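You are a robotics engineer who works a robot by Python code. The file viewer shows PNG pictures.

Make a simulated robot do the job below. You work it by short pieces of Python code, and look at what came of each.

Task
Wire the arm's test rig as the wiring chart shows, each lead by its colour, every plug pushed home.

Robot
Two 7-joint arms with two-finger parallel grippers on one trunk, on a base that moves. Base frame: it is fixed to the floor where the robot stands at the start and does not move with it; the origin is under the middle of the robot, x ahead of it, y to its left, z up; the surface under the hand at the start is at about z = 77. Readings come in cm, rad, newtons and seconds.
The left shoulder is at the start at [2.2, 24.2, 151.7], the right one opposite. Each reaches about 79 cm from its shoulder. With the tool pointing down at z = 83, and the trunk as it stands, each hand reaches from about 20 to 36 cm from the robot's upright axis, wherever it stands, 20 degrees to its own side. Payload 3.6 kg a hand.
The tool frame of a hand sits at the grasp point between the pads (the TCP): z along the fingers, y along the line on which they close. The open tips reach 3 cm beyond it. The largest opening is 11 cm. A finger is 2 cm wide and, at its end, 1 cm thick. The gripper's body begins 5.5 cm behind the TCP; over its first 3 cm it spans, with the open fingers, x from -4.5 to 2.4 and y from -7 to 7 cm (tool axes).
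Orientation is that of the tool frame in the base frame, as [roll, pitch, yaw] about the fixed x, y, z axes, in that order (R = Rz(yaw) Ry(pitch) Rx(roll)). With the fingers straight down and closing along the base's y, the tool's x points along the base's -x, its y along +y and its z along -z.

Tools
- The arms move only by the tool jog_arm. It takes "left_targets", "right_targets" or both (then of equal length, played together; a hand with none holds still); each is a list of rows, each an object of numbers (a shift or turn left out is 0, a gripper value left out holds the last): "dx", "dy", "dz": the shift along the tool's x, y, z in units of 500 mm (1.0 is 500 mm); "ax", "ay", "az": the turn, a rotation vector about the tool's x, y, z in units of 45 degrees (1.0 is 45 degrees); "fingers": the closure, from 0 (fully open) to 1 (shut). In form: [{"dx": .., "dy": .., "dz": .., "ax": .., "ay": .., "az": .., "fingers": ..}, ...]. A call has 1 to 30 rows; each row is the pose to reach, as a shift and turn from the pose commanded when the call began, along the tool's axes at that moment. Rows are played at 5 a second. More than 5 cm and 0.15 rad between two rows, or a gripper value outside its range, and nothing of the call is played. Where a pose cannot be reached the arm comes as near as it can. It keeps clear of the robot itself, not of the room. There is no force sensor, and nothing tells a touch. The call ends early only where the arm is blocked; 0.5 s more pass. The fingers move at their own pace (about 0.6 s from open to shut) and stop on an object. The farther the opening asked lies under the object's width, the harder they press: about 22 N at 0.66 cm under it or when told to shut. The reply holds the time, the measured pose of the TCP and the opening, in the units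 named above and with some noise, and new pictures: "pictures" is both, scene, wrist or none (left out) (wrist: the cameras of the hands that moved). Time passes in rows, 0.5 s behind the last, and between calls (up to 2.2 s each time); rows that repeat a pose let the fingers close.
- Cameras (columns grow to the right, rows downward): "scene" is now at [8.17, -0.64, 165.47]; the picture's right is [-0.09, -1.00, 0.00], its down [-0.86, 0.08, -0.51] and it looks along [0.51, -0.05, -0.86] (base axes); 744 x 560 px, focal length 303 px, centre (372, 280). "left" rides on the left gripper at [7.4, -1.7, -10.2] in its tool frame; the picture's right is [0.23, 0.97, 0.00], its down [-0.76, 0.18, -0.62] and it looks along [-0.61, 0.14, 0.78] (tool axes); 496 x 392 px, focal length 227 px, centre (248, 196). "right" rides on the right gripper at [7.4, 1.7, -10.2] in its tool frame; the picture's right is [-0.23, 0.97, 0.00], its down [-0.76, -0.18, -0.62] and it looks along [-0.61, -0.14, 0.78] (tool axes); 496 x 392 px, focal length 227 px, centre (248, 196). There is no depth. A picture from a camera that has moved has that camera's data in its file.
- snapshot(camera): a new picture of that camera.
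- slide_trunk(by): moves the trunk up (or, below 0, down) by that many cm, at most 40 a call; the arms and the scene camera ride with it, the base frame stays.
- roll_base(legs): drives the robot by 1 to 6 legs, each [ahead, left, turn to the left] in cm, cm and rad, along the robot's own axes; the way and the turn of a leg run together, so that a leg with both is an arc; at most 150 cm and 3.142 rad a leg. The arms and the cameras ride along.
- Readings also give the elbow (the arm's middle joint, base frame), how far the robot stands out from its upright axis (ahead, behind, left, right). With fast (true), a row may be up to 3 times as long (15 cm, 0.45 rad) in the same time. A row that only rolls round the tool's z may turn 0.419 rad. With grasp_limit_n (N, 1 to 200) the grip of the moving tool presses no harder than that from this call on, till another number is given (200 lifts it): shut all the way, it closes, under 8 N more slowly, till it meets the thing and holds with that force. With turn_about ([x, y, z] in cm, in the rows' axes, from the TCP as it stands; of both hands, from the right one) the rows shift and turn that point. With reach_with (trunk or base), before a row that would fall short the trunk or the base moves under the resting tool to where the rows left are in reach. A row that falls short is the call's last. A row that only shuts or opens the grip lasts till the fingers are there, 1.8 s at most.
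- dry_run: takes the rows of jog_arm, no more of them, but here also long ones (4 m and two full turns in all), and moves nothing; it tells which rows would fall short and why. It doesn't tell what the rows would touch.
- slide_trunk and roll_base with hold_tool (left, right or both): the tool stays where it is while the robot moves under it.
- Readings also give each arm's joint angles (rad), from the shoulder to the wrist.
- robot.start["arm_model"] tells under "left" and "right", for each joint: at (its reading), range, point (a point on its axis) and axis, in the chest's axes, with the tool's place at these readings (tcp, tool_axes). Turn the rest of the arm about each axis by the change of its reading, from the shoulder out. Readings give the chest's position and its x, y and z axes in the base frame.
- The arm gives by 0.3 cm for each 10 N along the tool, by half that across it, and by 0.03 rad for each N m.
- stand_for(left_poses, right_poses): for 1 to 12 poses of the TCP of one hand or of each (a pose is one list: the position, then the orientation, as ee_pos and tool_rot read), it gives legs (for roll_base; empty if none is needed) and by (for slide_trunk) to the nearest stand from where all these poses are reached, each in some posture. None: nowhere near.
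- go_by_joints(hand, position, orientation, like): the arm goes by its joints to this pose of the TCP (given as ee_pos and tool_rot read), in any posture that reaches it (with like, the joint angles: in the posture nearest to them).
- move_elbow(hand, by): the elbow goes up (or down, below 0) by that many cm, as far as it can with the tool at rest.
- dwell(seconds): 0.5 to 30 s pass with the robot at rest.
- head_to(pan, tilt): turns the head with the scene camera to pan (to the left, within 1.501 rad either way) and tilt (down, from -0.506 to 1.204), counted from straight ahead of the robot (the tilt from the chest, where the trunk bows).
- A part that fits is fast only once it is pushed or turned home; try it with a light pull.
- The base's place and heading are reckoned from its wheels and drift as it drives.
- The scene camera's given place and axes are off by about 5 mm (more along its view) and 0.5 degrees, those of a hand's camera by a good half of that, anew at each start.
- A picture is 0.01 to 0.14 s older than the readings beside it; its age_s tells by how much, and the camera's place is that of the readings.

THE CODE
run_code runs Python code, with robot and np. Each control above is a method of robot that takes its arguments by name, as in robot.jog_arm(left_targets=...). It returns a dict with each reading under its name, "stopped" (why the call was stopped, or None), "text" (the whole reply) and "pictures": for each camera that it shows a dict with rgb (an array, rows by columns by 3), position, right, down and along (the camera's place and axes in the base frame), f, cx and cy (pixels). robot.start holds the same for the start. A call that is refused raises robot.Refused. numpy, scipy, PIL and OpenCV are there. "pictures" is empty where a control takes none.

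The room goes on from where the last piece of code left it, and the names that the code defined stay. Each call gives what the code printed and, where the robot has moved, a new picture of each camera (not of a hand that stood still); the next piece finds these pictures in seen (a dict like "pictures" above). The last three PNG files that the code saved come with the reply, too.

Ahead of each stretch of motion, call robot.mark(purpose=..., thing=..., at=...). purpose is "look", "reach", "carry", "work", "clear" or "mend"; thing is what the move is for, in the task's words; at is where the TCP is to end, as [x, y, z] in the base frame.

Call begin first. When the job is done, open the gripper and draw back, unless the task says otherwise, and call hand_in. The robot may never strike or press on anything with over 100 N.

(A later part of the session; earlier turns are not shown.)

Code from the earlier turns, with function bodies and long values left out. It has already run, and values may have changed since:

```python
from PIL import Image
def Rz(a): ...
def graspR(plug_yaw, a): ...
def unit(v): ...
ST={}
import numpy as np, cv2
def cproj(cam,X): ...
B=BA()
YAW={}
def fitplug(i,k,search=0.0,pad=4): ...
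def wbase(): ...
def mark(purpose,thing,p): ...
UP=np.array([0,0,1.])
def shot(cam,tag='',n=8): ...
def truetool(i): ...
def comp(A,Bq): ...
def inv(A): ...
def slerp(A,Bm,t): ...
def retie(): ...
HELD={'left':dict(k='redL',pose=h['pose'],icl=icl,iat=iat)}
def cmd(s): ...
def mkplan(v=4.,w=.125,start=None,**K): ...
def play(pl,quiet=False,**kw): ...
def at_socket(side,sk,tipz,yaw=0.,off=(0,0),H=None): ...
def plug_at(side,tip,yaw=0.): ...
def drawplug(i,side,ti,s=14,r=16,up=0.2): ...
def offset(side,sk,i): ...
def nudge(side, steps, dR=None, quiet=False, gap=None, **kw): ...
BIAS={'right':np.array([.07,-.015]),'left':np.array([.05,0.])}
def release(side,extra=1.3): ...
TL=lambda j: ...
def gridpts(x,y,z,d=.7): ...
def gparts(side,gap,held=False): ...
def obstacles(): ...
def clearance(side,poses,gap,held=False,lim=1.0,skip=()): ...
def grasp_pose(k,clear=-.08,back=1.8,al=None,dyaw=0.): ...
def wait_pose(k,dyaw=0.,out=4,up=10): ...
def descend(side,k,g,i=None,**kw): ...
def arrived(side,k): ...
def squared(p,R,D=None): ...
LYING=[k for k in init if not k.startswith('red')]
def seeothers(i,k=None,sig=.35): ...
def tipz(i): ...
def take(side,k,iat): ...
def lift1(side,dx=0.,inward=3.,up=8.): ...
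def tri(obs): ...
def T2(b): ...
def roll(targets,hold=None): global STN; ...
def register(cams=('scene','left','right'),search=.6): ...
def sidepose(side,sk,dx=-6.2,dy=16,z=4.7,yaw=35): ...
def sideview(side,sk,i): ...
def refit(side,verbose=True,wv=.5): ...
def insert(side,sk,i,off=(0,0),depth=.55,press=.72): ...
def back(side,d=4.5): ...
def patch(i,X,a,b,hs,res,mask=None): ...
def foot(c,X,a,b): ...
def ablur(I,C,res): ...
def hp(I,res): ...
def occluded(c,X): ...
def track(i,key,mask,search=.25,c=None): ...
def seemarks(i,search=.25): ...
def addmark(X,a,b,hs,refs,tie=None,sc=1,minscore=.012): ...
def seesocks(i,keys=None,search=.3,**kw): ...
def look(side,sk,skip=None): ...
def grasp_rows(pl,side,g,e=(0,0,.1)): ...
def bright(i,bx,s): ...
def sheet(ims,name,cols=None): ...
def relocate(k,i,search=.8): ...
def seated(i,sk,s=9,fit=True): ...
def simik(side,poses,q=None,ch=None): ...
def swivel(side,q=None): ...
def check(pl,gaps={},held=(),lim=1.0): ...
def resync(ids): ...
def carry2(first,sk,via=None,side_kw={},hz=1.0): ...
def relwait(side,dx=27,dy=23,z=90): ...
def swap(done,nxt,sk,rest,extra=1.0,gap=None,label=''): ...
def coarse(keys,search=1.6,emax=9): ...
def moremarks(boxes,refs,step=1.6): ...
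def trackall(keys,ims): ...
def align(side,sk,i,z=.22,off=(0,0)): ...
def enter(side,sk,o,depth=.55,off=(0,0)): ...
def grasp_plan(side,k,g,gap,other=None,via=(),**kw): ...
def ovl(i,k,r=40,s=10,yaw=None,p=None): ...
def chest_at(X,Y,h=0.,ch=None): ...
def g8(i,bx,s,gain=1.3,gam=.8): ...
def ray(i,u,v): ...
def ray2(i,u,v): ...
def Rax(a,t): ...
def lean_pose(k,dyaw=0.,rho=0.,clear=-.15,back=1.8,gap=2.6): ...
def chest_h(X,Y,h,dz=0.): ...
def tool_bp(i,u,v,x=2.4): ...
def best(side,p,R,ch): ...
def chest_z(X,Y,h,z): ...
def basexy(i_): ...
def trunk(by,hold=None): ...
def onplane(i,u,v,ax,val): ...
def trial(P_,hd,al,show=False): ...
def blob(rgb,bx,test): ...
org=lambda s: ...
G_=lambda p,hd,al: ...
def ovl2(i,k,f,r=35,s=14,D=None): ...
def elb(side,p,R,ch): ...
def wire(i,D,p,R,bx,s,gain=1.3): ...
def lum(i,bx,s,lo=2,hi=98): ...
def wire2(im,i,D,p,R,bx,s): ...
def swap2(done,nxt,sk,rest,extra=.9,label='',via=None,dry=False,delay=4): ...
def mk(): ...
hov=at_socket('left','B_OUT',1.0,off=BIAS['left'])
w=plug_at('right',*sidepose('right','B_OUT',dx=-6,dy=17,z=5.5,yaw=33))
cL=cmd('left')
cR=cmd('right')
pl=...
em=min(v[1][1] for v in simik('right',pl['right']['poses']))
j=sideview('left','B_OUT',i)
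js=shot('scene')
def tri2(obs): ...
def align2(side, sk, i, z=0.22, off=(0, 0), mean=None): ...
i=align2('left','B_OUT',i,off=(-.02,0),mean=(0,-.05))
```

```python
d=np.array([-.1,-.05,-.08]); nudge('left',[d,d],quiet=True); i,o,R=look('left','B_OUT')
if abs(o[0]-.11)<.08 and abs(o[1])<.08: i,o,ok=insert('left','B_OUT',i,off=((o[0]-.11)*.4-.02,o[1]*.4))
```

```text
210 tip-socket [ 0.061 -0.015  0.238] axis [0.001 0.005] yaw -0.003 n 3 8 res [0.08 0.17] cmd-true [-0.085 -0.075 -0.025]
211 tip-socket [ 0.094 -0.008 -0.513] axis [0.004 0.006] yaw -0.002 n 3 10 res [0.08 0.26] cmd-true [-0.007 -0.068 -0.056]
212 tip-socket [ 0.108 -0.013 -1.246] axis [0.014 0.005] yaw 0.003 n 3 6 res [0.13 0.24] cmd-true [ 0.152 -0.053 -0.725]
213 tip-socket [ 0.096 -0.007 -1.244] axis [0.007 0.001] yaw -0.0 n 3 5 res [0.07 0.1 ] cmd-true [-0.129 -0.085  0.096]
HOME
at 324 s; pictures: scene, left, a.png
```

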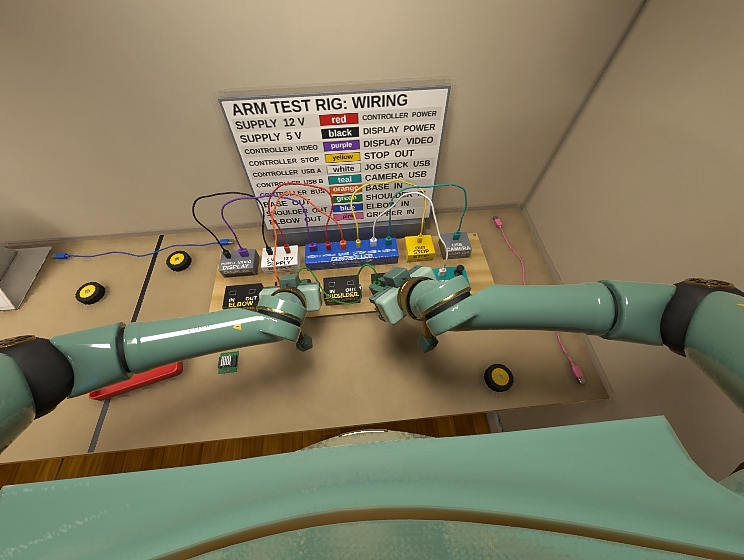

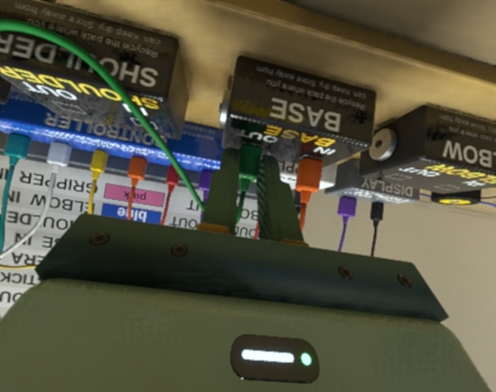

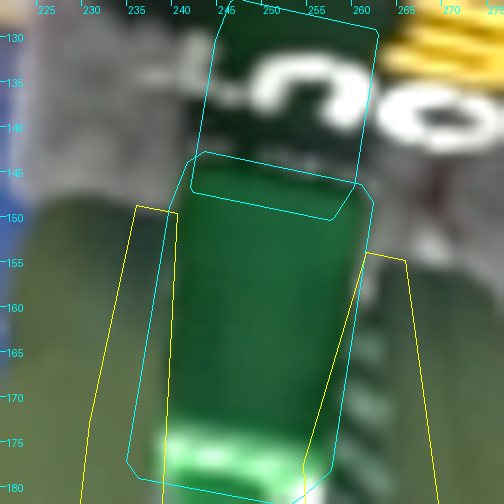

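```python
rest=plug_at('left',B['H_IN']+[-9,17.5,7],-np.radians(35)); top=plug_at('right',(63,-35,105),np.radians(10))
def mk():
    bk=back('left'); return mkplan(left=[bk,(bk[0]+[-3.5,1,2.5],slerp(bk[1],rest[1],.2)),rest],right=[top],dr=2,v=3.2)
pl=mk(); print(check(pl,{'left':2.3},held=('right',),lim=1.2))
hov=at_socket('right','H_IN',.9,off=BIAS['right'])
p2=mkplan(start={'right':top},right=[(hov[0]+[-1,-1.5,9],hov[1]),hov])
S_=simik('right',pl['right']['poses']+p2['right']['poses']); print([(int(v[1][1]),round(v[3],2)) for v in S_])
```

```text
left clear {('fing', 'boxBs'): (1.15, 0), ('fing', 'plugB_OUT'): (0.32, 0)} span 0.1-2.0
  right clear {} span 0.1-2.2
  hands apart 9.3
11 rows: every row is in reach
   left elbow end [ 31.  19. 122.] Y range 4.0 19.0 zmin 109.0 margin 0.28 phi 1.85
   right elbow end [ 46. -64. 111.] Y range -75.0 -64.0 zmin 110.0 margin 0.35 phi 0.97
True
[(-75, np.float64(0.47)), (-75, np.float64(0.47)), (-74, np.float64(0.46)), (-74, np.float64(0.42)), (-73, np.float64(0.39)), (-71, np.float64(0.36)), (-70, np.float64(0.35)), (-68, np.float64(0.35)), (-66, np.float64(0.36)), (-64, np.float64(0.38)), (-64, np.float64(0.38)), (-63, np.float64(0.4)), (-63, np.float64(0.46)), (-62, np.float64(0.55)), (-60, np.float64(0.57)), (-59, np.float64(0.53)), (-58, np.float64(0.5)), (-57, np.float64(0.47)), (-56, np.float64(0.44)), (-56, np.float64(0.43))]
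at 324 s; pictures: scene
```

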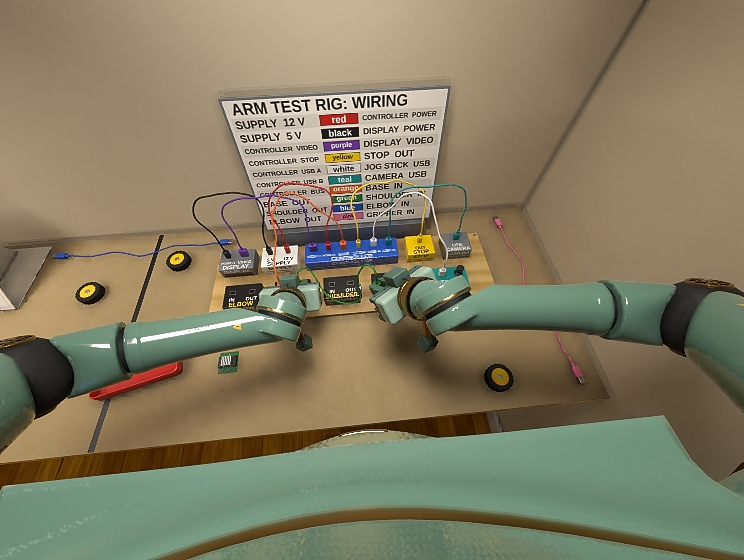

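```python
top=plug_at('right',(63,-35,103),np.radians(10))
mark('clear','green lead',rest[0]); release('left',.9)
mark('carry','green lead to SHOULDER IN',hov[0]); play(mk())
js=shot('scene'); g8(js,(230,150,470,330),6,1.1).save('a.png')
```

```text
gap 2.29
left at [ 54.05 -10.29  93.45] err [-0.04 -0.01 -0.07] [ 0.004 -0.003  0.004] gap 2.29 q [ 1.04  1.26 -1.81  2.2   0.21 -0.61  1.32] elb [ 31.  19. 122.] t 326.9
right at [ 60.75 -35.35 107.73] err [-0.1   0.03  0.09] [-0.005 -0.005 -0.004] gap 1.42 q [ 0.94  0.29 -1.21  2.11  0.99 -2.18  1.92] elb [ 45. -65. 111.] t 326.9
at 327 s; pictures: scene, right, left, a.png
```

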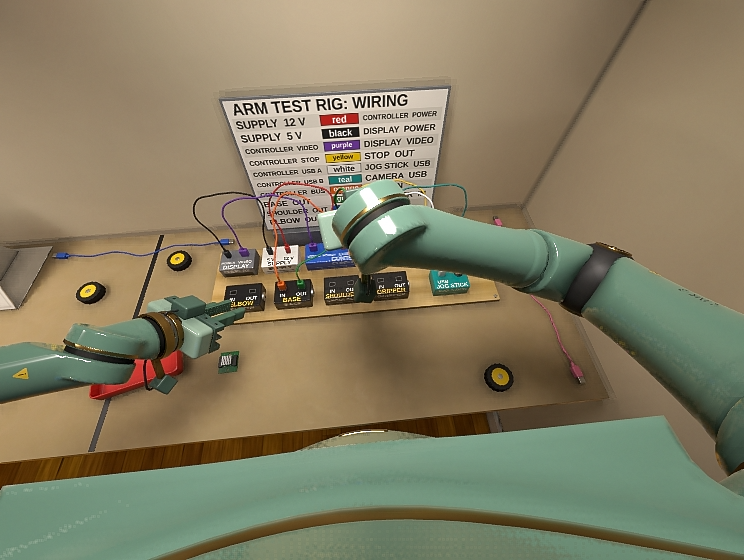

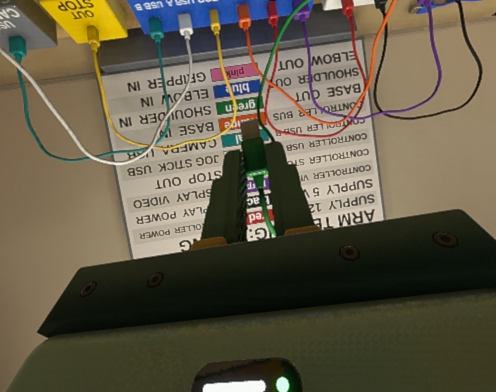

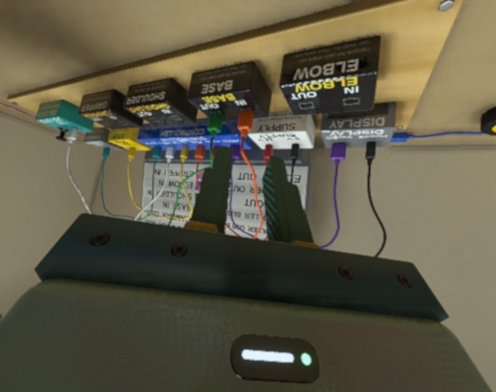

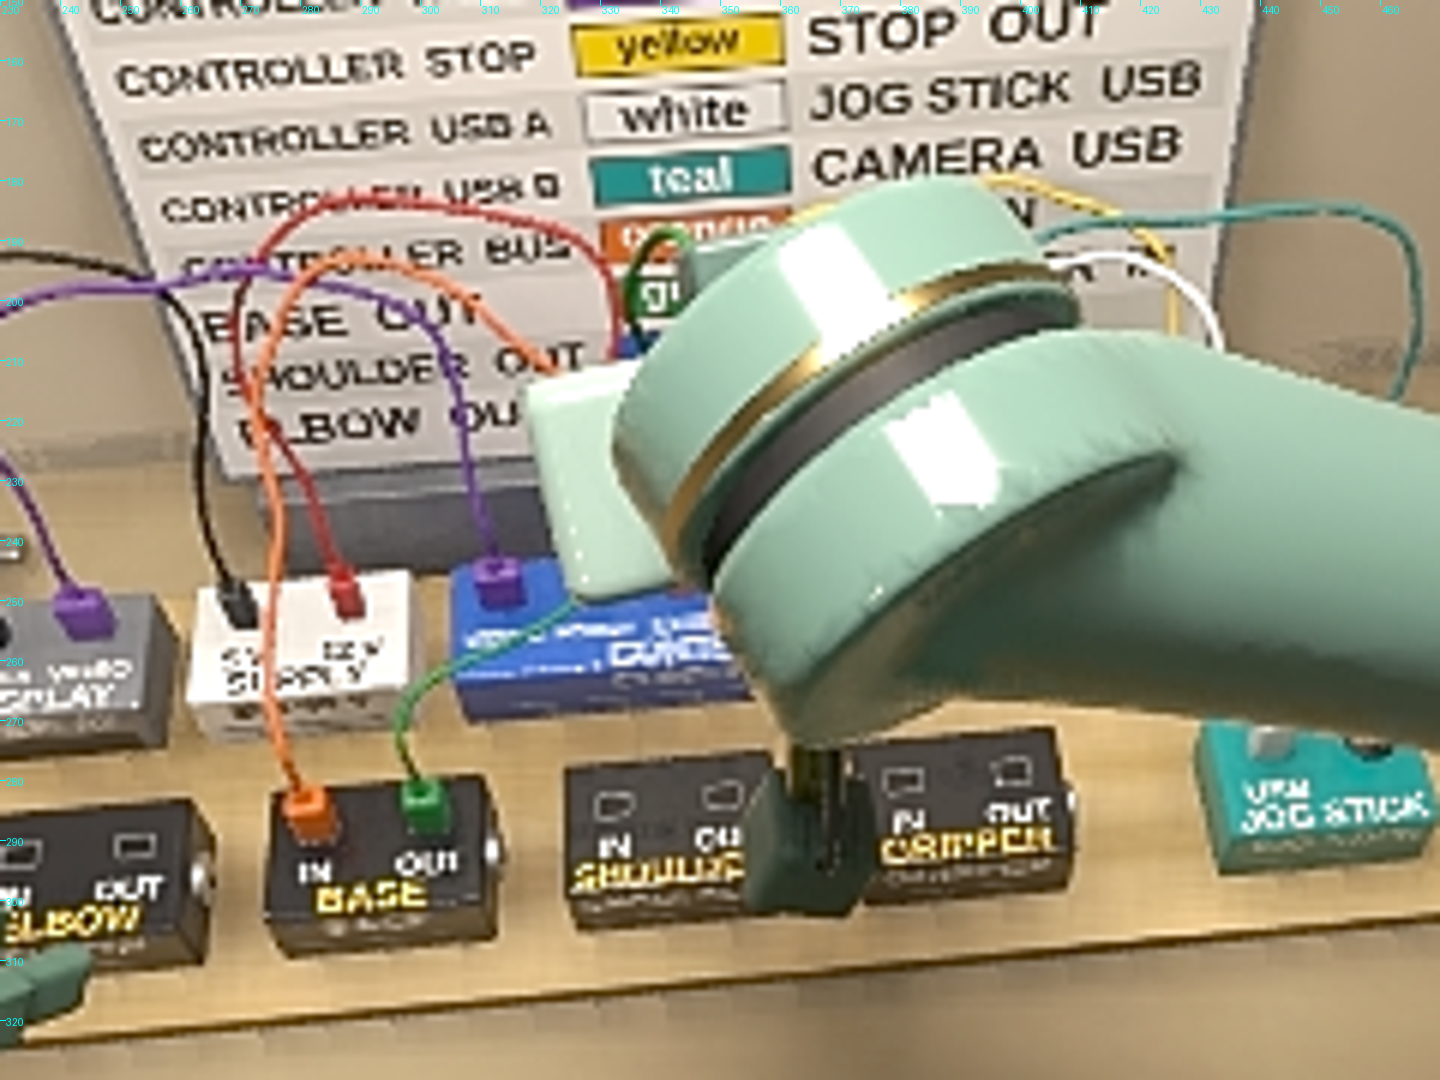

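```python
pl=mkplan(right=[(hov[0]+[-1.5,-.5,15],slerp(cmd('right')[1],hov[1],.7)),(hov[0]+[-.3,0,3],hov[1])],v=3.)
assert check(pl,held=('right',),lim=1.2)
play(pl); js=shot('scene'); g8(js,(230,150,470,330),6,1.1).save('a.png')
```

```text
right clear {} span 0.1-2.1
  hands apart 10.5
9 rows: every row is in reach
   right elbow end [ 43. -57. 108.] Y range -64.0 -57.0 zmin 108.0 margin 0.43 phi 1.06
right at [ 62.46 -28.93  90.5 ] err [0.01 0.08 0.1 ] [ 0.004 -0.004  0.003] gap 1.42 q [ 0.85  0.05 -1.53  1.49  0.52 -1.71  2.05] elb [ 43. -57. 108.] t 329.0
at 329 s; pictures: scene, right, a.png
```

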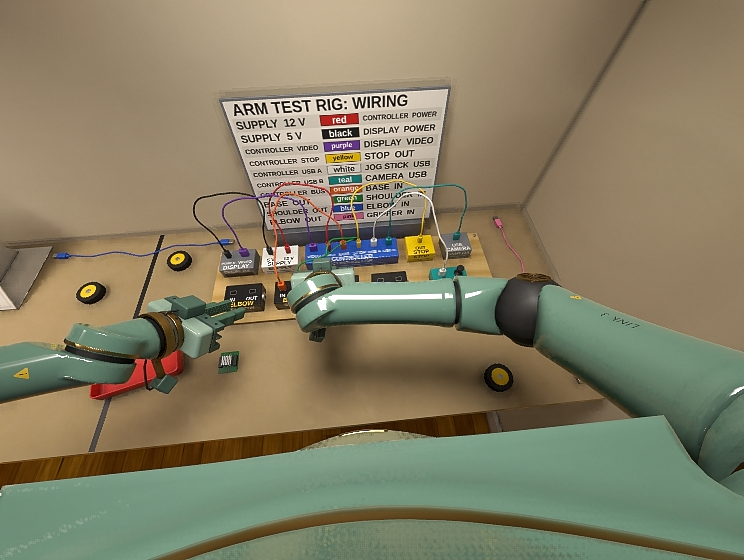

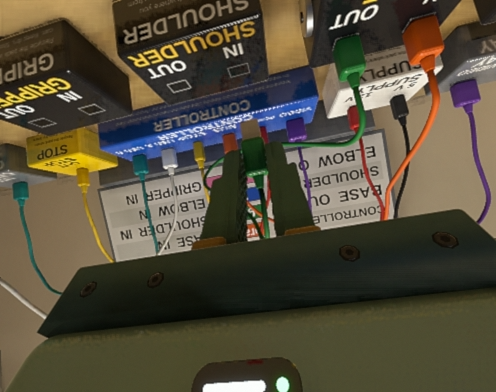

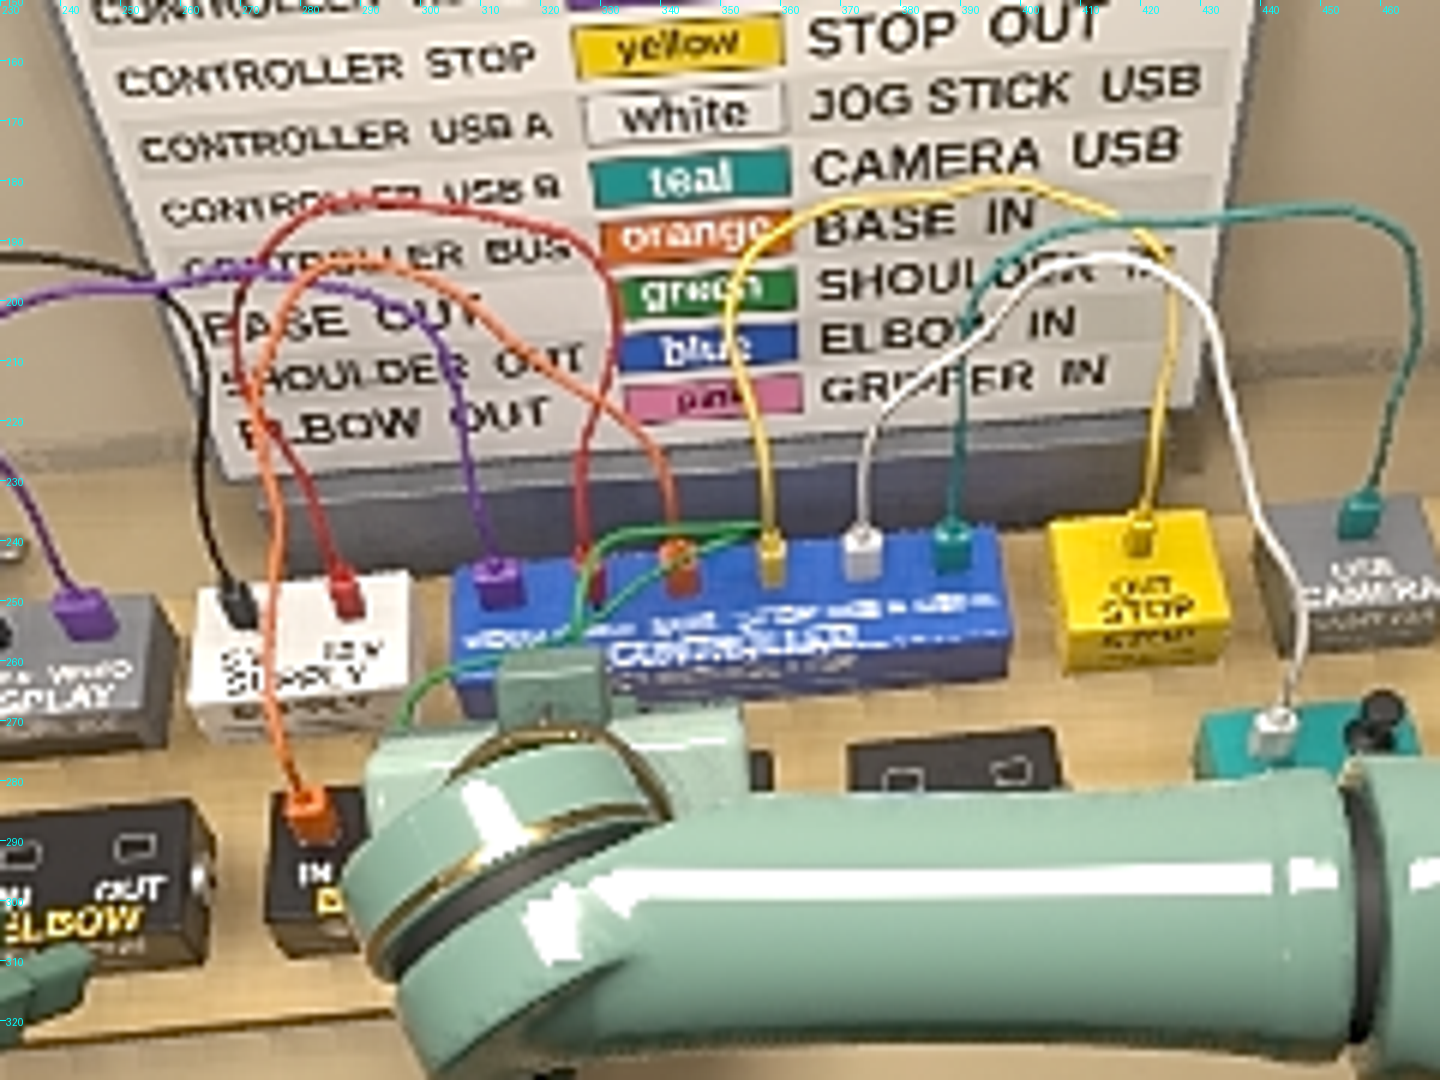

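```python
i,o,R=look('right','H_IN',skip=())
d=np.r_[np.array(BIAS['right'])+[.03,0]-o[:2],.45-o[2]]; nudge('right',[d*[.8,.8,.4],d*[1,1,.75],d*[1,1,.93],d],quiet=True)
i,o,R=look('right','H_IN',skip=())
j=sideview('right','H_IN',i)
```

```text
216 tip-socket [-0.216  0.076  3.967] axis [0.004 0.004] yaw 0.003 n 4 19 res [0.04 0.23] cmd-true [ 0.007 -0.061 -0.064]
217 tip-socket [0.034 0.022 0.407] axis [0.003 0.002] yaw 0.002 n 3 14 res [0.05 0.16] cmd-true [ 0.068 -0.104 -0.02 ]
side n 17 px per cm in X [5.1 3.1] now [0.034 0.022 0.407]
at 330 s; pictures: scene, right, a.png
```

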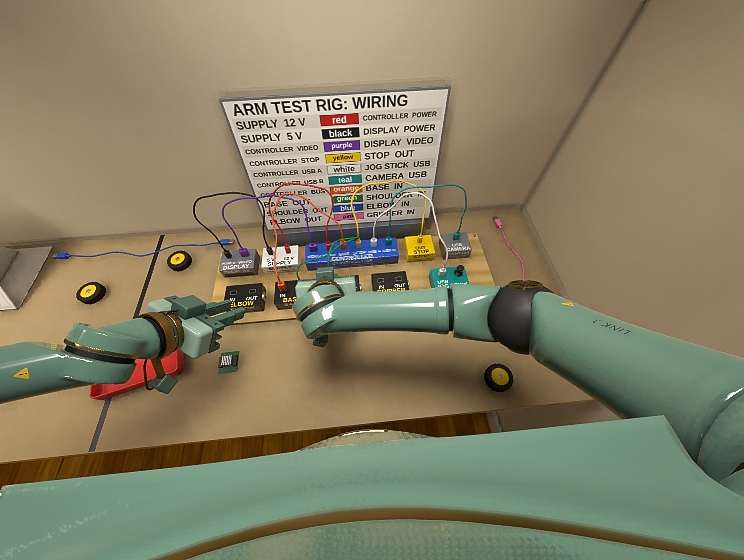

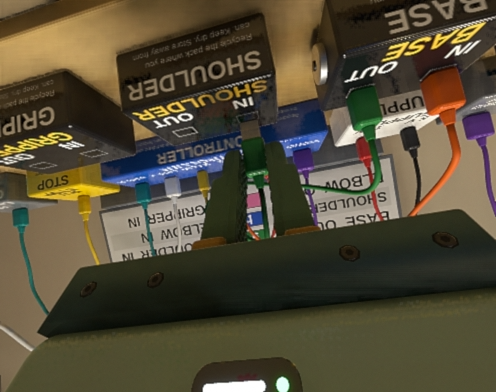

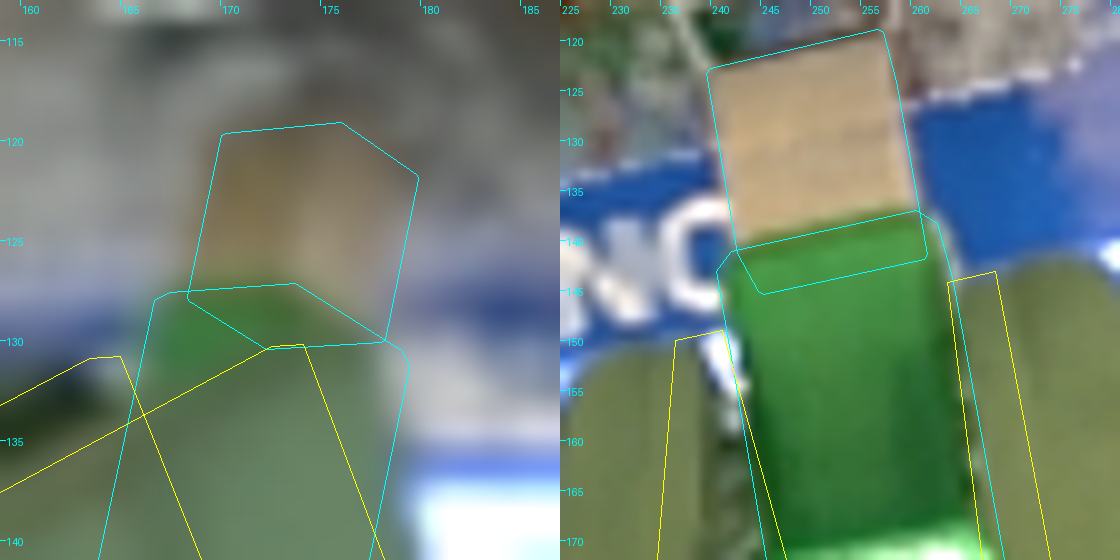

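```python
mark('work','green lead into SHOULDER IN',at_socket('right','H_IN',-1.28)[0])
i,o,ok=insert('right','H_IN',i,off=(.035,.01))
```

```text
219 tip-socket [ 0.106  0.017 -0.318] axis [0.003 0.   ] yaw 0.001 n 3 12 res [0.05 0.11] cmd-true [ 0.139 -0.134 -0.253]
220 tip-socket [ 0.138  0.012 -1.234] axis [ 0.013 -0.   ] yaw 0.002 n 3 10 res [0.06 0.18] cmd-true [ 0.281 -0.131 -0.735]
221 tip-socket [ 0.12   0.011 -1.225] axis [-0.     0.004] yaw 0.003 n 3 11 res [0.05 0.23] cmd-true [ 0.005 -0.106  0.083]
HOME
at 333 s; pictures: scene, right, a.png
```

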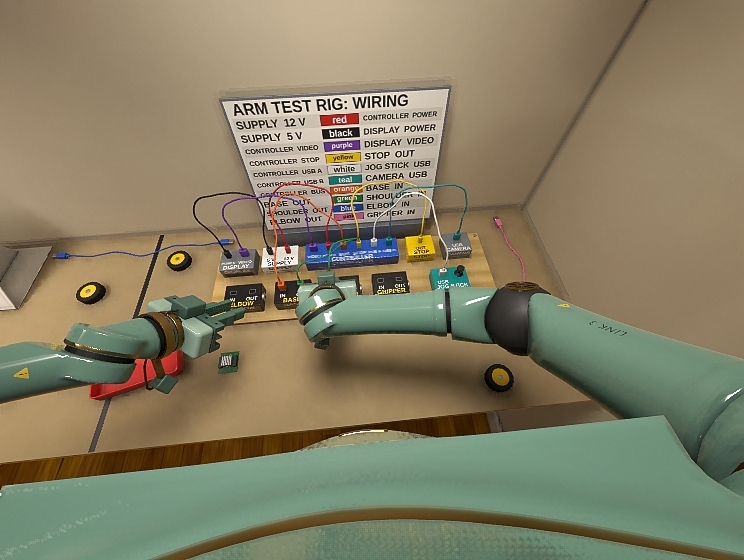

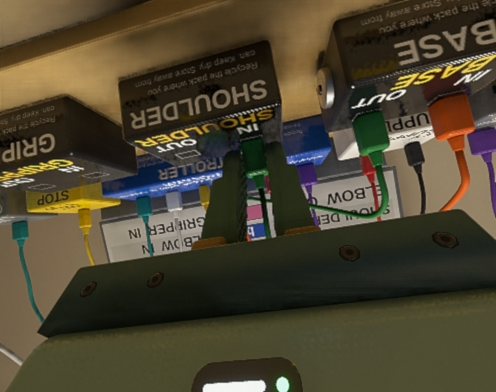

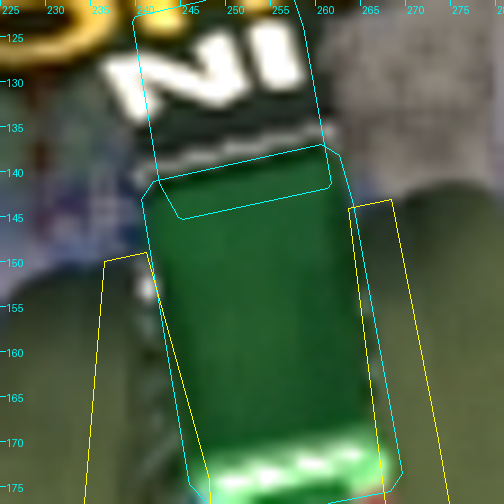

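```python
b=wbase(); STB=(17.8,-3.6,-.76); M=comp((np.r_[STB[:2],0],Rz(STB[2])),inv((np.r_[b[:2],0],Rz(b[2])))); ch=chest_at(*STB)
B['blueL']; f=fitplug(214 if B.im[214]['name']=='scene' else js,'blueL',.8); print(f['x'],f['e'],B['blueL'],YAW['blueL'])
gB=grasp_pose('blueL',clear=-.15,back=1.8,dyaw=-.15); print(gB[0],clearance('left',[gB],2.8,False,3),best('left',*gB,ch))
t0=comp(M,cmd('left')); mid=(np.array([61,0,96.]),slerp(t0[1],gB[1],.5)); wL=comp(inv(M),mid); print(wL[0])
def mk():
    bk=back('right'); return mkplan(right=[bk,(bk[0]+[-3.5,-2,2.5],bk[1]),(np.array([53.5,-44,92.]),bk[1])],left=[wL],gl=3.0,v=3.5)
pl=mk(); print(check(pl,{'right':2.3,'left':3},lim=1.2))
q0=simik('left',pl['left']['poses'])[-1][0]
p2=mkplan(start={'left':mid},left=[(np.array([71,22,93.]),slerp(mid[1],gB[1],.6)),(gB[0]+[-3.5,-3,7],gB[1]),(gB[0]+2*UP,gB[1]),gB],v=4.5)
S_=simik('left',p2['left']['poses'],q0,ch)
for v in S_[::3]+S_[-1:]: print(v[0].round(2),v[1].round(0),v[2].round(0),round(v[3],2))
print(clearance('left',p2['left']['poses'],3.0,False,3))
```

```text
[83.509 42.852  1.504] 6.498572355516426 [83.472 42.777 77.66 ] 1.5852668850189278
[83.193 40.727 79.702] {('body', 'backwall'): (1.75, 0), ('fing', 'table'): (-0.16, 0)} 0.1-2.2(0.57@0.1)
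[45.397 -2.051 96.   ]
  left clear {} span -
  right clear {('fing', 'plugH_IN'): (0.32, 0)} span 0.1-1.8
  hands apart 11.0
9 rows: every row is in reach
   left elbow end [ 32.  20. 127.] Y range 19.0 20.0 zmin 123.0 margin 0.15 phi 1.82
   right elbow end [ 37. -73. 108.] Y range -73.0 -56.0 zmin 105.0 margin 0.37 phi 1.11
True
[ 1.52  1.34 -2.07  2.35  1.44 -1.44  0.78] [ 66.  26. 127.] [ 60.   0. 115.] 0.16
[ 1.52  1.55 -2.12  2.22  1.52 -1.57  0.44] [ 62.  31. 128.] [ 65.   7. 113.] 0.3
[ 1.48  1.63 -2.17  1.94  1.46 -1.57  0.14] [ 60.  33. 128.] [ 71.  14. 109.] 0.39
[ 1.35  1.48 -2.3   1.48  1.37 -1.32 -0.13] [ 63.  30. 126.] [ 76.  22. 102.] 0.27
[ 0.9   1.07 -2.32  0.69  1.76 -0.86 -0.6 ] [ 64.  22. 117.] [81. 27. 94.] 0.24
[ 0.84  1.03 -2.3   0.61  1.82 -0.84 -0.65] [ 64.  22. 116.] [81. 27. 93.] 0.27
{('body', 'backwall'): (1.75, 12), ('fing', 'table'): (-0.16, 13)}
at 333 s; pictures: scene
```

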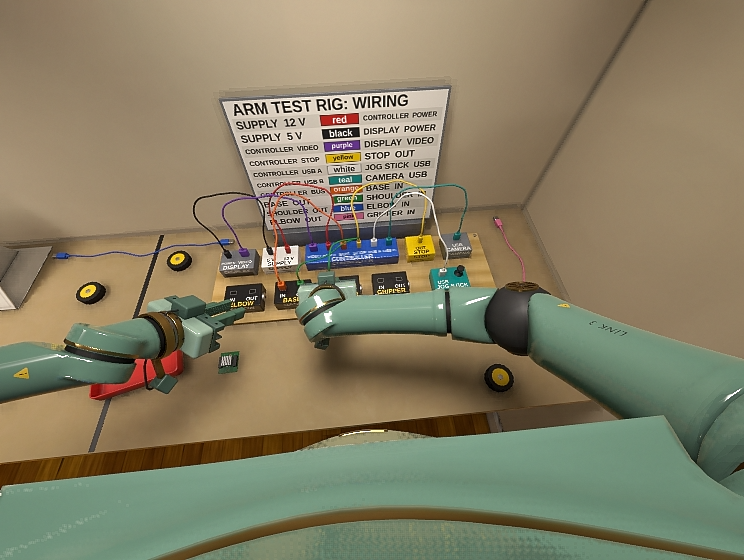

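```python
STB=(17.9,-1.8,-.8); M=comp((np.r_[STB[:2],0],Rz(STB[2])),inv((np.r_[b[:2],0],Rz(b[2])))); ch=chest_at(*STB)
YAW['blueL']=1.515; gB=grasp_pose('blueL',clear=-.15,back=1.8,dyaw=-.1)
t0=comp(M,cmd('left')); mid=(np.array([63,-3,95.]),slerp(t0[1],gB[1],.45)); wL=comp(inv(M),mid); print(wL[0],best('left',*gB,ch))
assert check(mk(),{'right':2.3,'left':3},lim=1.2)
mark('clear','green lead',[53.5,-44,92]); release('right',.9); play(mk())
iw=shot('right'); seesocks(iw); B.solve(it=3,cov=False,verbose=False); sheet([seated(iw,s_) for s_ in('H_IN','B_OUT','B_IN','C_BUS')],'a.png',4)
```

```text
[48.842 -2.926 95.   ] 0.1-2.2(0.71@0.1)
  left clear {} span 0.6-1.9
  right clear {('fing', 'plugH_IN'): (0.32, 0)} span 0.1-1.8
  hands apart 10.9
9 rows: every row is in reach
   left elbow end [ 33.  19. 127.] Y range 19.0 19.0 zmin 123.0 margin 0.24 phi 1.84
   right elbow end [ 37. -73. 108.] Y range -73.0 -56.0 zmin 105.0 margin 0.37 phi 1.11
gap 2.3
left at [48.97 -3.01 94.78] err [ 0.13 -0.08 -0.22] [ 0.    -0.003  0.004] gap 3.0 q [ 1.51  1.26 -2.06  2.25  1.39 -1.29  0.76] elb [ 33.  19. 127.] t 336.6
right at [ 53.67 -43.99  92.09] err [0.17 0.01 0.09] [ 0.006 -0.     0.004] gap 2.3 q [ 0.72  0.57 -1.55  2.14  0.48 -1.89  2.15] elb [ 38. -73. 108.] t 336.6
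at 337 s; pictures: scene, right, left, a.png
```

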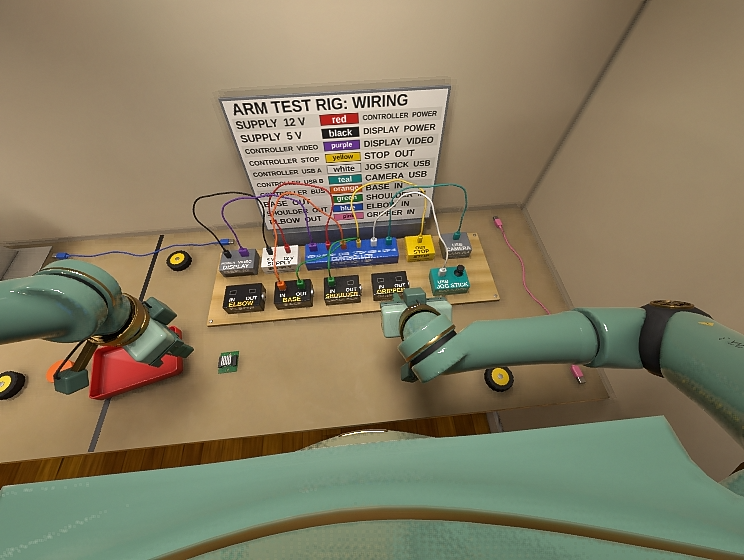

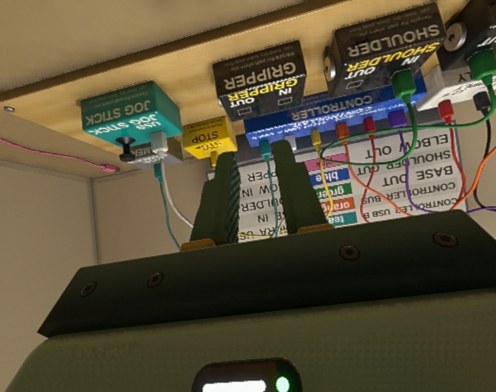

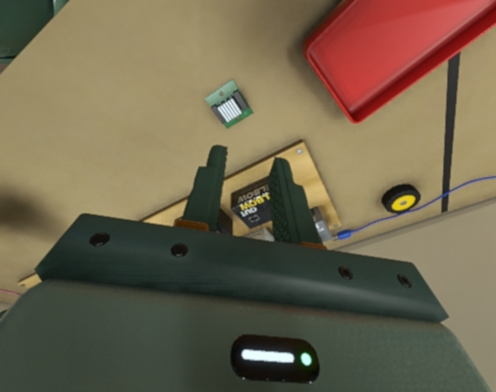

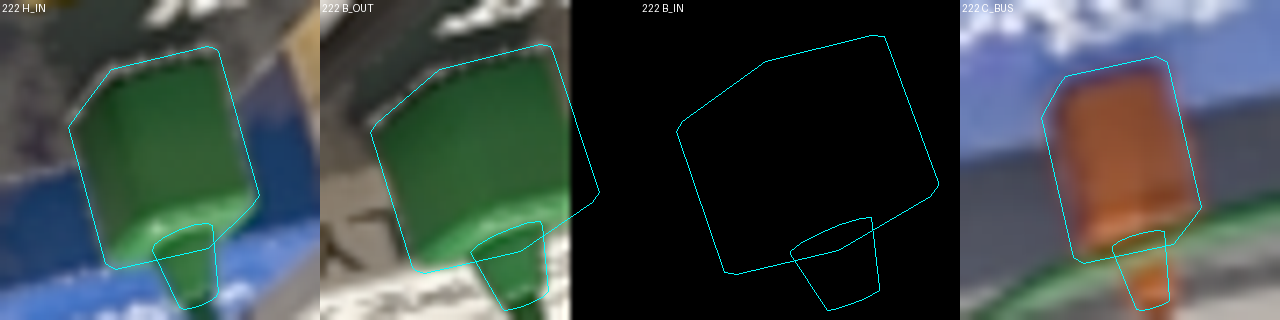

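```python
mark('reach','blue lead',gB[0])
r=roll([STB])
j,out=coarse(['pinkR','pinkL'],search=2.)
for f in out:
    if f['e']<8: B.obs[(j,f['k'])]=(*f['uv'],.4)
B.solve(it=4,cov=False,verbose=False)
ids=register(('left','right','scene'),.5); resync(ids[:2])
t0=cmd('left'); pre=(gB[0]+[-.5,-.1,2.6],gB[1])
pl=mkplan(left=[(np.array([71,22,93.]),slerp(t0[1],gB[1],.6)),(gB[0]+[-3.5,-3,7.5],gB[1]),pre],v=4.5)
print(check(pl,{'left':3.},lim=3.))
```

```text
legs [[-11.63, 31.26, -0.79]] base [18.712 -2.726 -0.803] t 339.6
pinkR [ 0.5  -0.25] 0.04 4.2 [203 116 134]
pinkL [ 0.42 -0.01] 0.01 4.7 [167  79  97]
st [-0.546 -0.063  0.161] [0.064 0.099 0.001] base [18.794 -2.381 -0.809] [(224, 9, np.float64(0.05)), (225, 5, np.float64(0.06)), (226, 5, np.float64(0.05))]
  left clear {('body', 'backwall'): (2.36, 13), ('fing', 'table'): (2.44, 13)} span 0.1-2.2
  hands apart 29.5
14 rows: every row is in reach
   left elbow end [ 66.  24. 121.] Y range 23.0 34.0 zmin 121.0 margin 0.13 phi 2.89
True
at 340 s; pictures: scene, right, left
```

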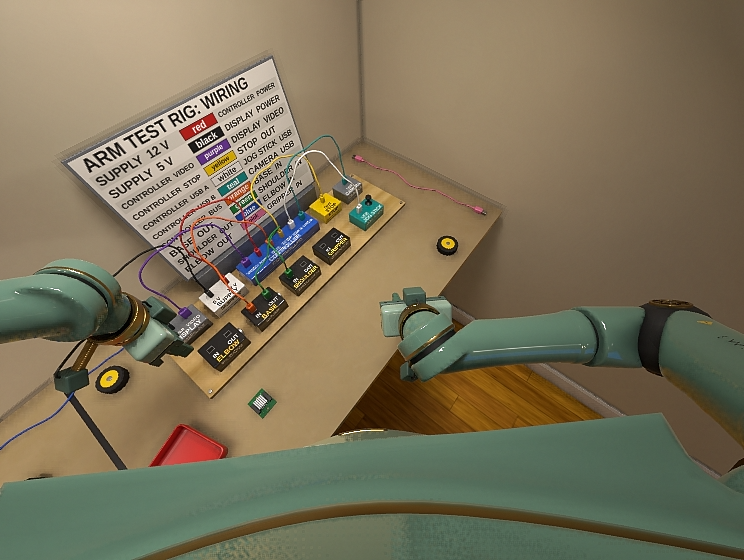

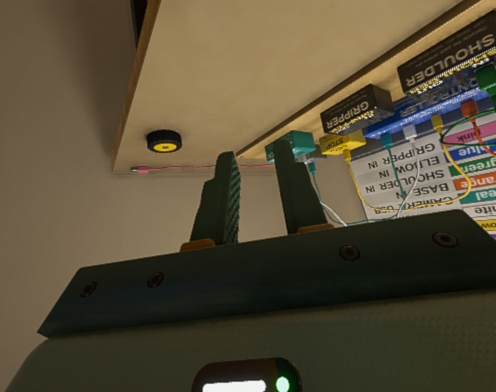

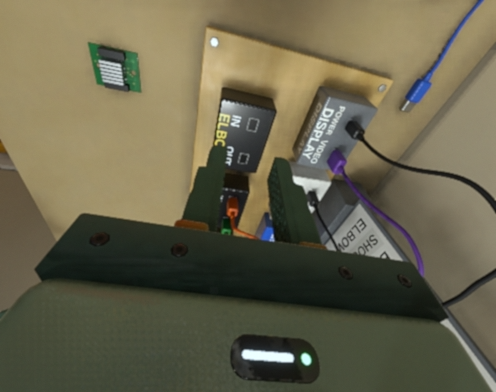

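```python
print([(i_,B.im[i_]['name'],B.cam(i_)['p'].round(0)) for i_ in range(172,178)])
i_=[q for q in range(172,176) if B.im[q]['name']=='right'][-1]
c=B.cam(i_); bx=(290,95,480,235); s=8; im=np.array(g8(i_,bx,s,1.3,.75)); ax=np.array([12.62,-3.42])
th=np.linspace(0,2*np.pi,200)
for r_,z,col in((16,73,(255,0,0)),(16,77,(255,0,0)),(14,75,(255,255,0)),(12,75,(0,255,255))):
    P_=np.c_[ax[0]+r_*np.cos(th),ax[1]+r_*np.sin(th),th*0+z]; cv2.polylines(im,[np.round((cproj(c,P_)-bx[:2])*s).astype(np.int32)],True,col,1,cv2.LINE_AA)
Image.fromarray(im).save('a.png')
```

```text
[(172, 'scene', array([ 22.,  -4., 166.])), (173, 'scene', array([ 22.,  -4., 166.])), (174, 'right', array([ 42., -41., 125.])), (175, 'scene', array([ 22.,  -4., 166.])), (176, 'left', array([ 41.,  19., 106.])), (177, 'right', array([ 42., -41., 103.]))]
at 340 s; pictures: a.png
```

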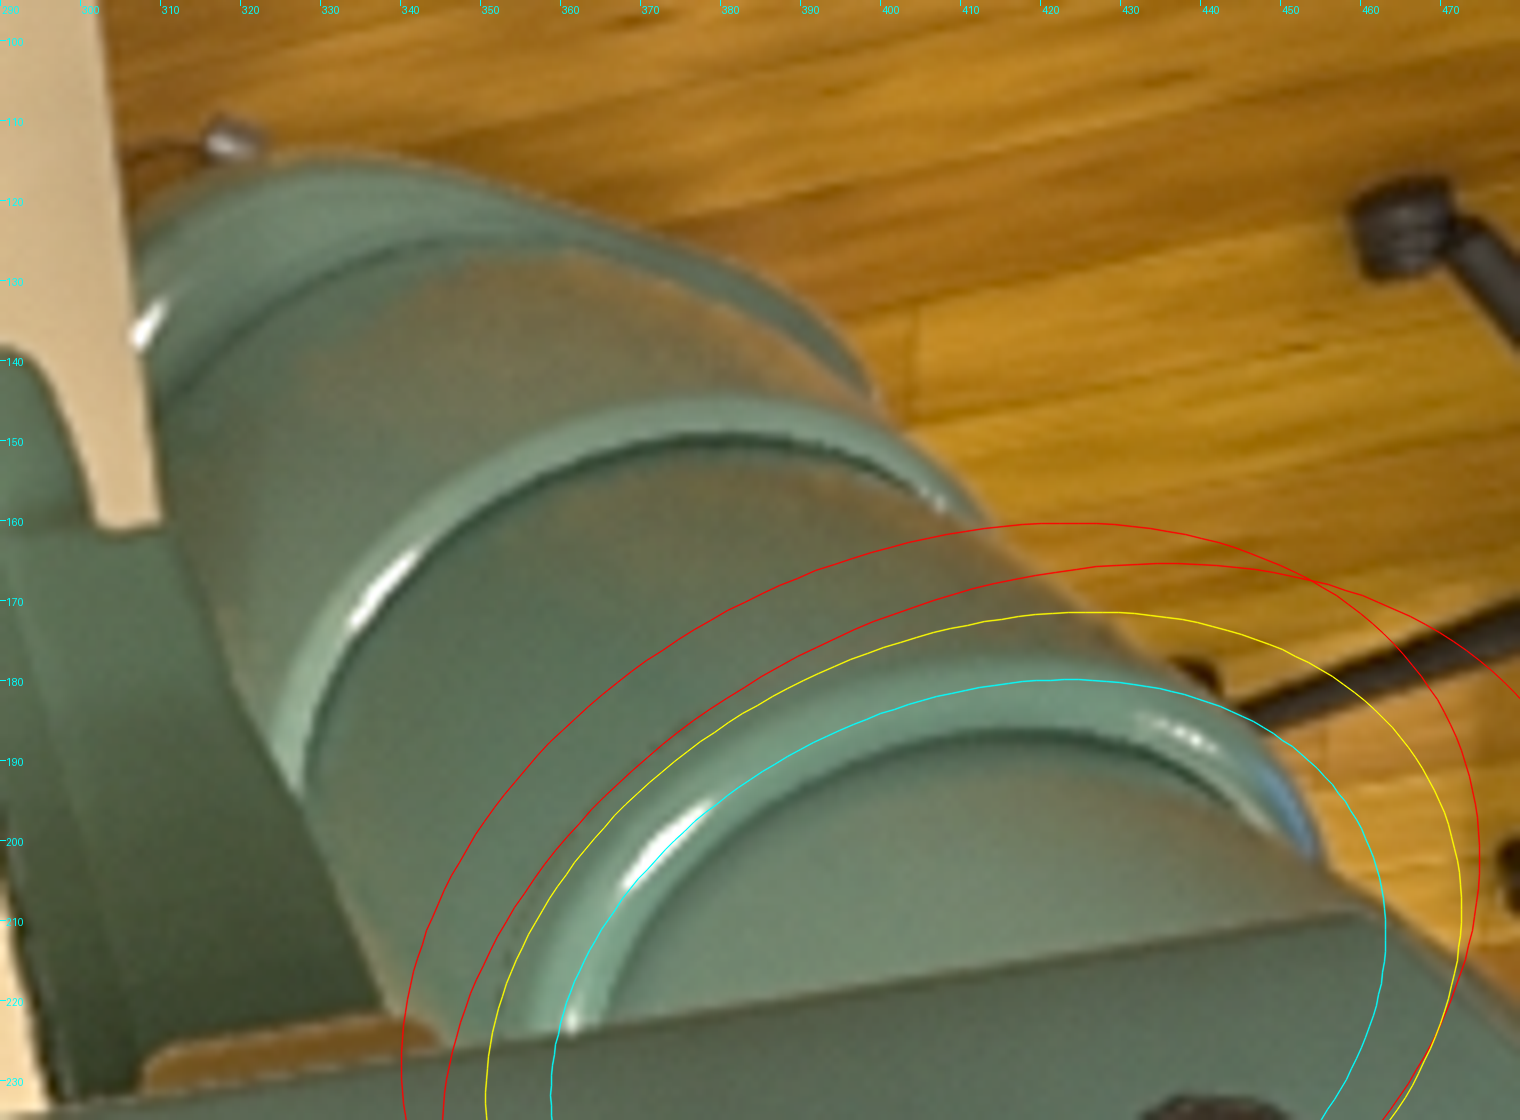

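```python
mark('reach','blue lead',gB[0]); play(pl)
il=shot('left'); f=fitplug(il,'blueL',.8); print(f['x'],f['e'],B['blueL']); ovl(il,'blueL',45,9,yaw=f['x'][2],p=np.r_[f['x'][:2],B['blueL'][2]]).save('a.png')
```

```text
left at [82.74 40.87 82.51] err [0.09 0.24 0.21] [ 0.001 -0.003 -0.004] gap 3.0 q [ 0.87  1.26 -2.11  0.96  1.48 -0.96 -0.41] elb [ 65.  26. 121.] t 342.9
[83.617 42.943  1.465] 6.353423474150531 [83.469 42.777 77.66 ]
at 343 s; pictures: scene, left, a.png
```

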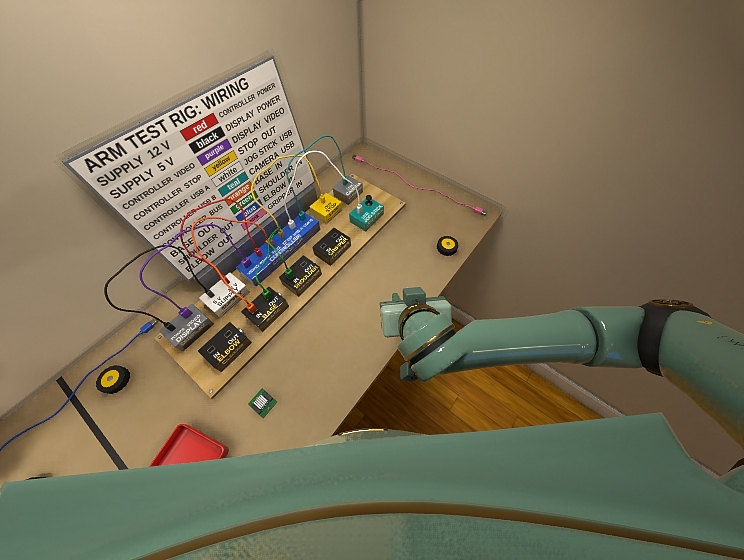

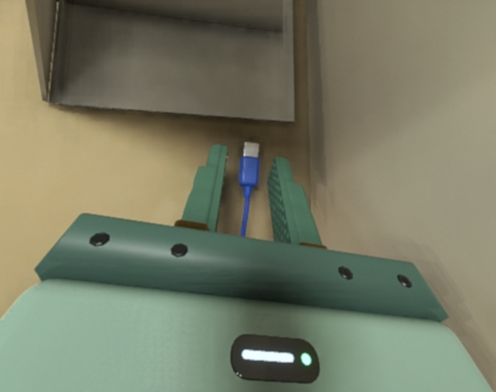

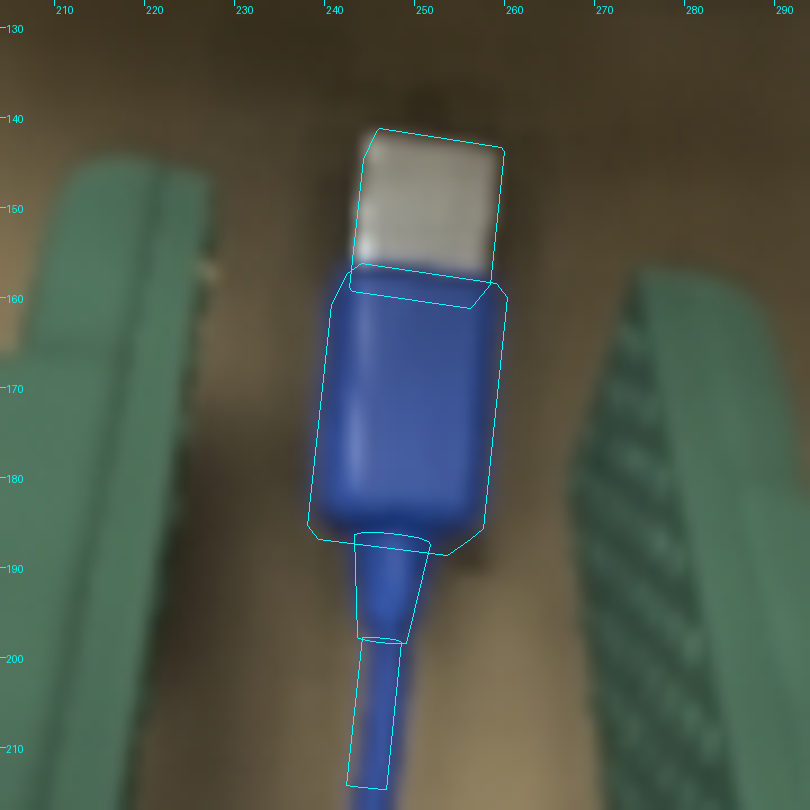

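```python
k=relocate('blueL',il,.3); YAW[k]=1.49; print(k,B[k],LYING)
gB=grasp_pose(k,clear=-.17,back=1.8,dyaw=-.075); print(clearance('left',[gB],3.,False,3)); iat=descend('left',k,gB,il)
ovl(iat,k,45,9).save('a.png')
```

```text
blueL2 [83.615 42.943 77.664] ['pinkR', 'pinkL']
{('body', 'backwall'): (1.71, 0), ('fing', 'table'): (-0.18, 0), ('fing', 'poster'): (2.95, 0)}
228 blueL2 fit-pred [-0.16 -0.04] yaw 1.499 e 6.8
tip over table 0.002 true-cmd [0.14 0.19 0.35] plug in tool [ 0.67 -0.26  3.75]
at 344 s; pictures: scene, left, a.png
```

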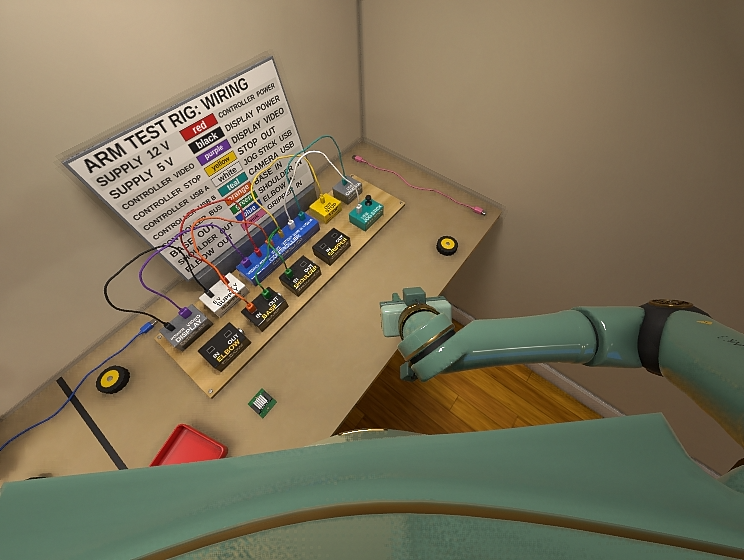

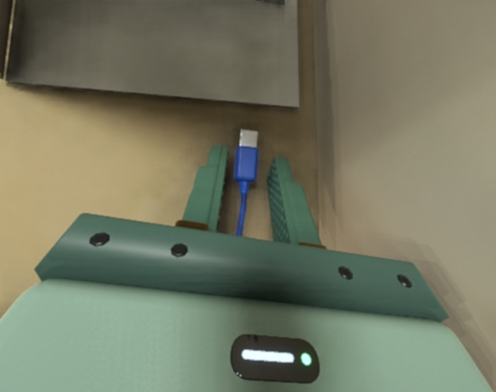

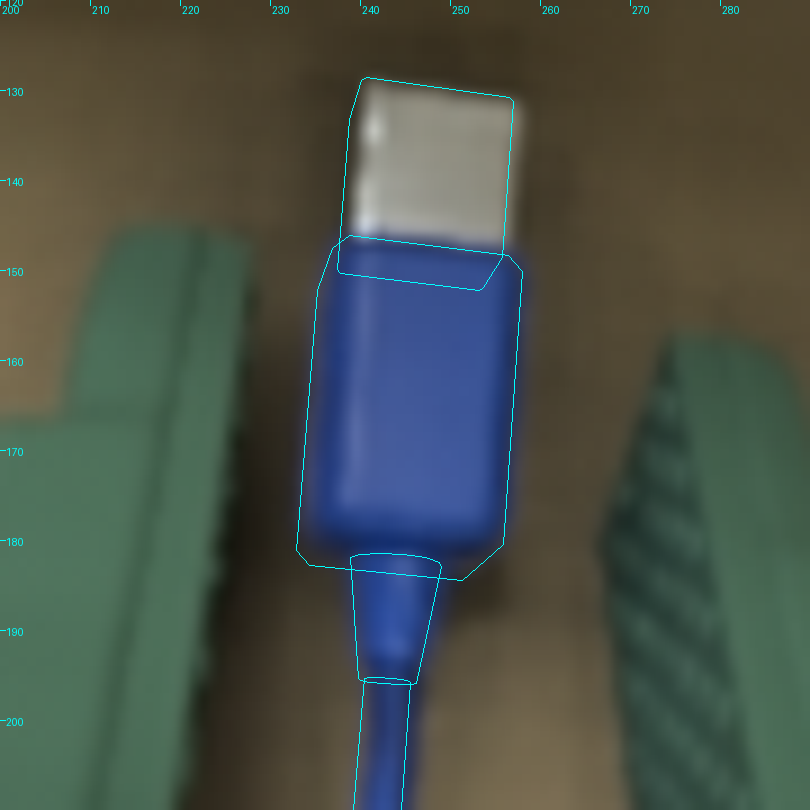

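```python
im=take('left',k,iat); icl=HELD['left']['icl']; drawplug(icl,'left',icl,10,40,-.6).save('a.png')
assert 1.3<ST['left_finger_gap']<1.5
c=cmd('left'); R1=graspR(1.38,np.radians(42))
pl=mkplan(left=[(c[0]+[-.2,-.3,2.5],c[1]),(c[0]+[-.7,-2,9],slerp(c[1],R1,.5)),(np.array([82.3,35,106.]),R1)],v=3.2)
assert check(pl,held=('left',),lim=2.5)
mark('carry','blue lead',pl['left']['poses'][-1][0]); play(pl)
```

```text
left gap 1.4 t 344.2
left blueL2 tipz 0.002 -0.043 fit [-0.055 -0.015 -0.022] e 5.7 y 0.04 skew 0.022 depth -2.128 axial 3.283
  left clear {('body', 'backwall'): (1.83, 0), ('fing', 'table'): (0.37, 0), ('plug', 'table'): (0.37, 0), ('plug', 'poster'): (1.87, 0)} span 0.1-2.2
  hands apart 61.6
11 rows: every row is in reach
   left elbow end [ 57.  37. 131.] Y range 24.0 37.0 zmin 117.0 margin 0.46 phi 1.85
left at [ 82.25  34.99 105.87] err [-0.05 -0.01 -0.13] [0.001 0.001 0.001] gap 1.39 q [ 1.31  1.87 -1.66  1.73  1.58 -1.9  -0.34] elb [ 57.  37. 131.] t 346.9
at 347 s; pictures: scene, left, a.png
```

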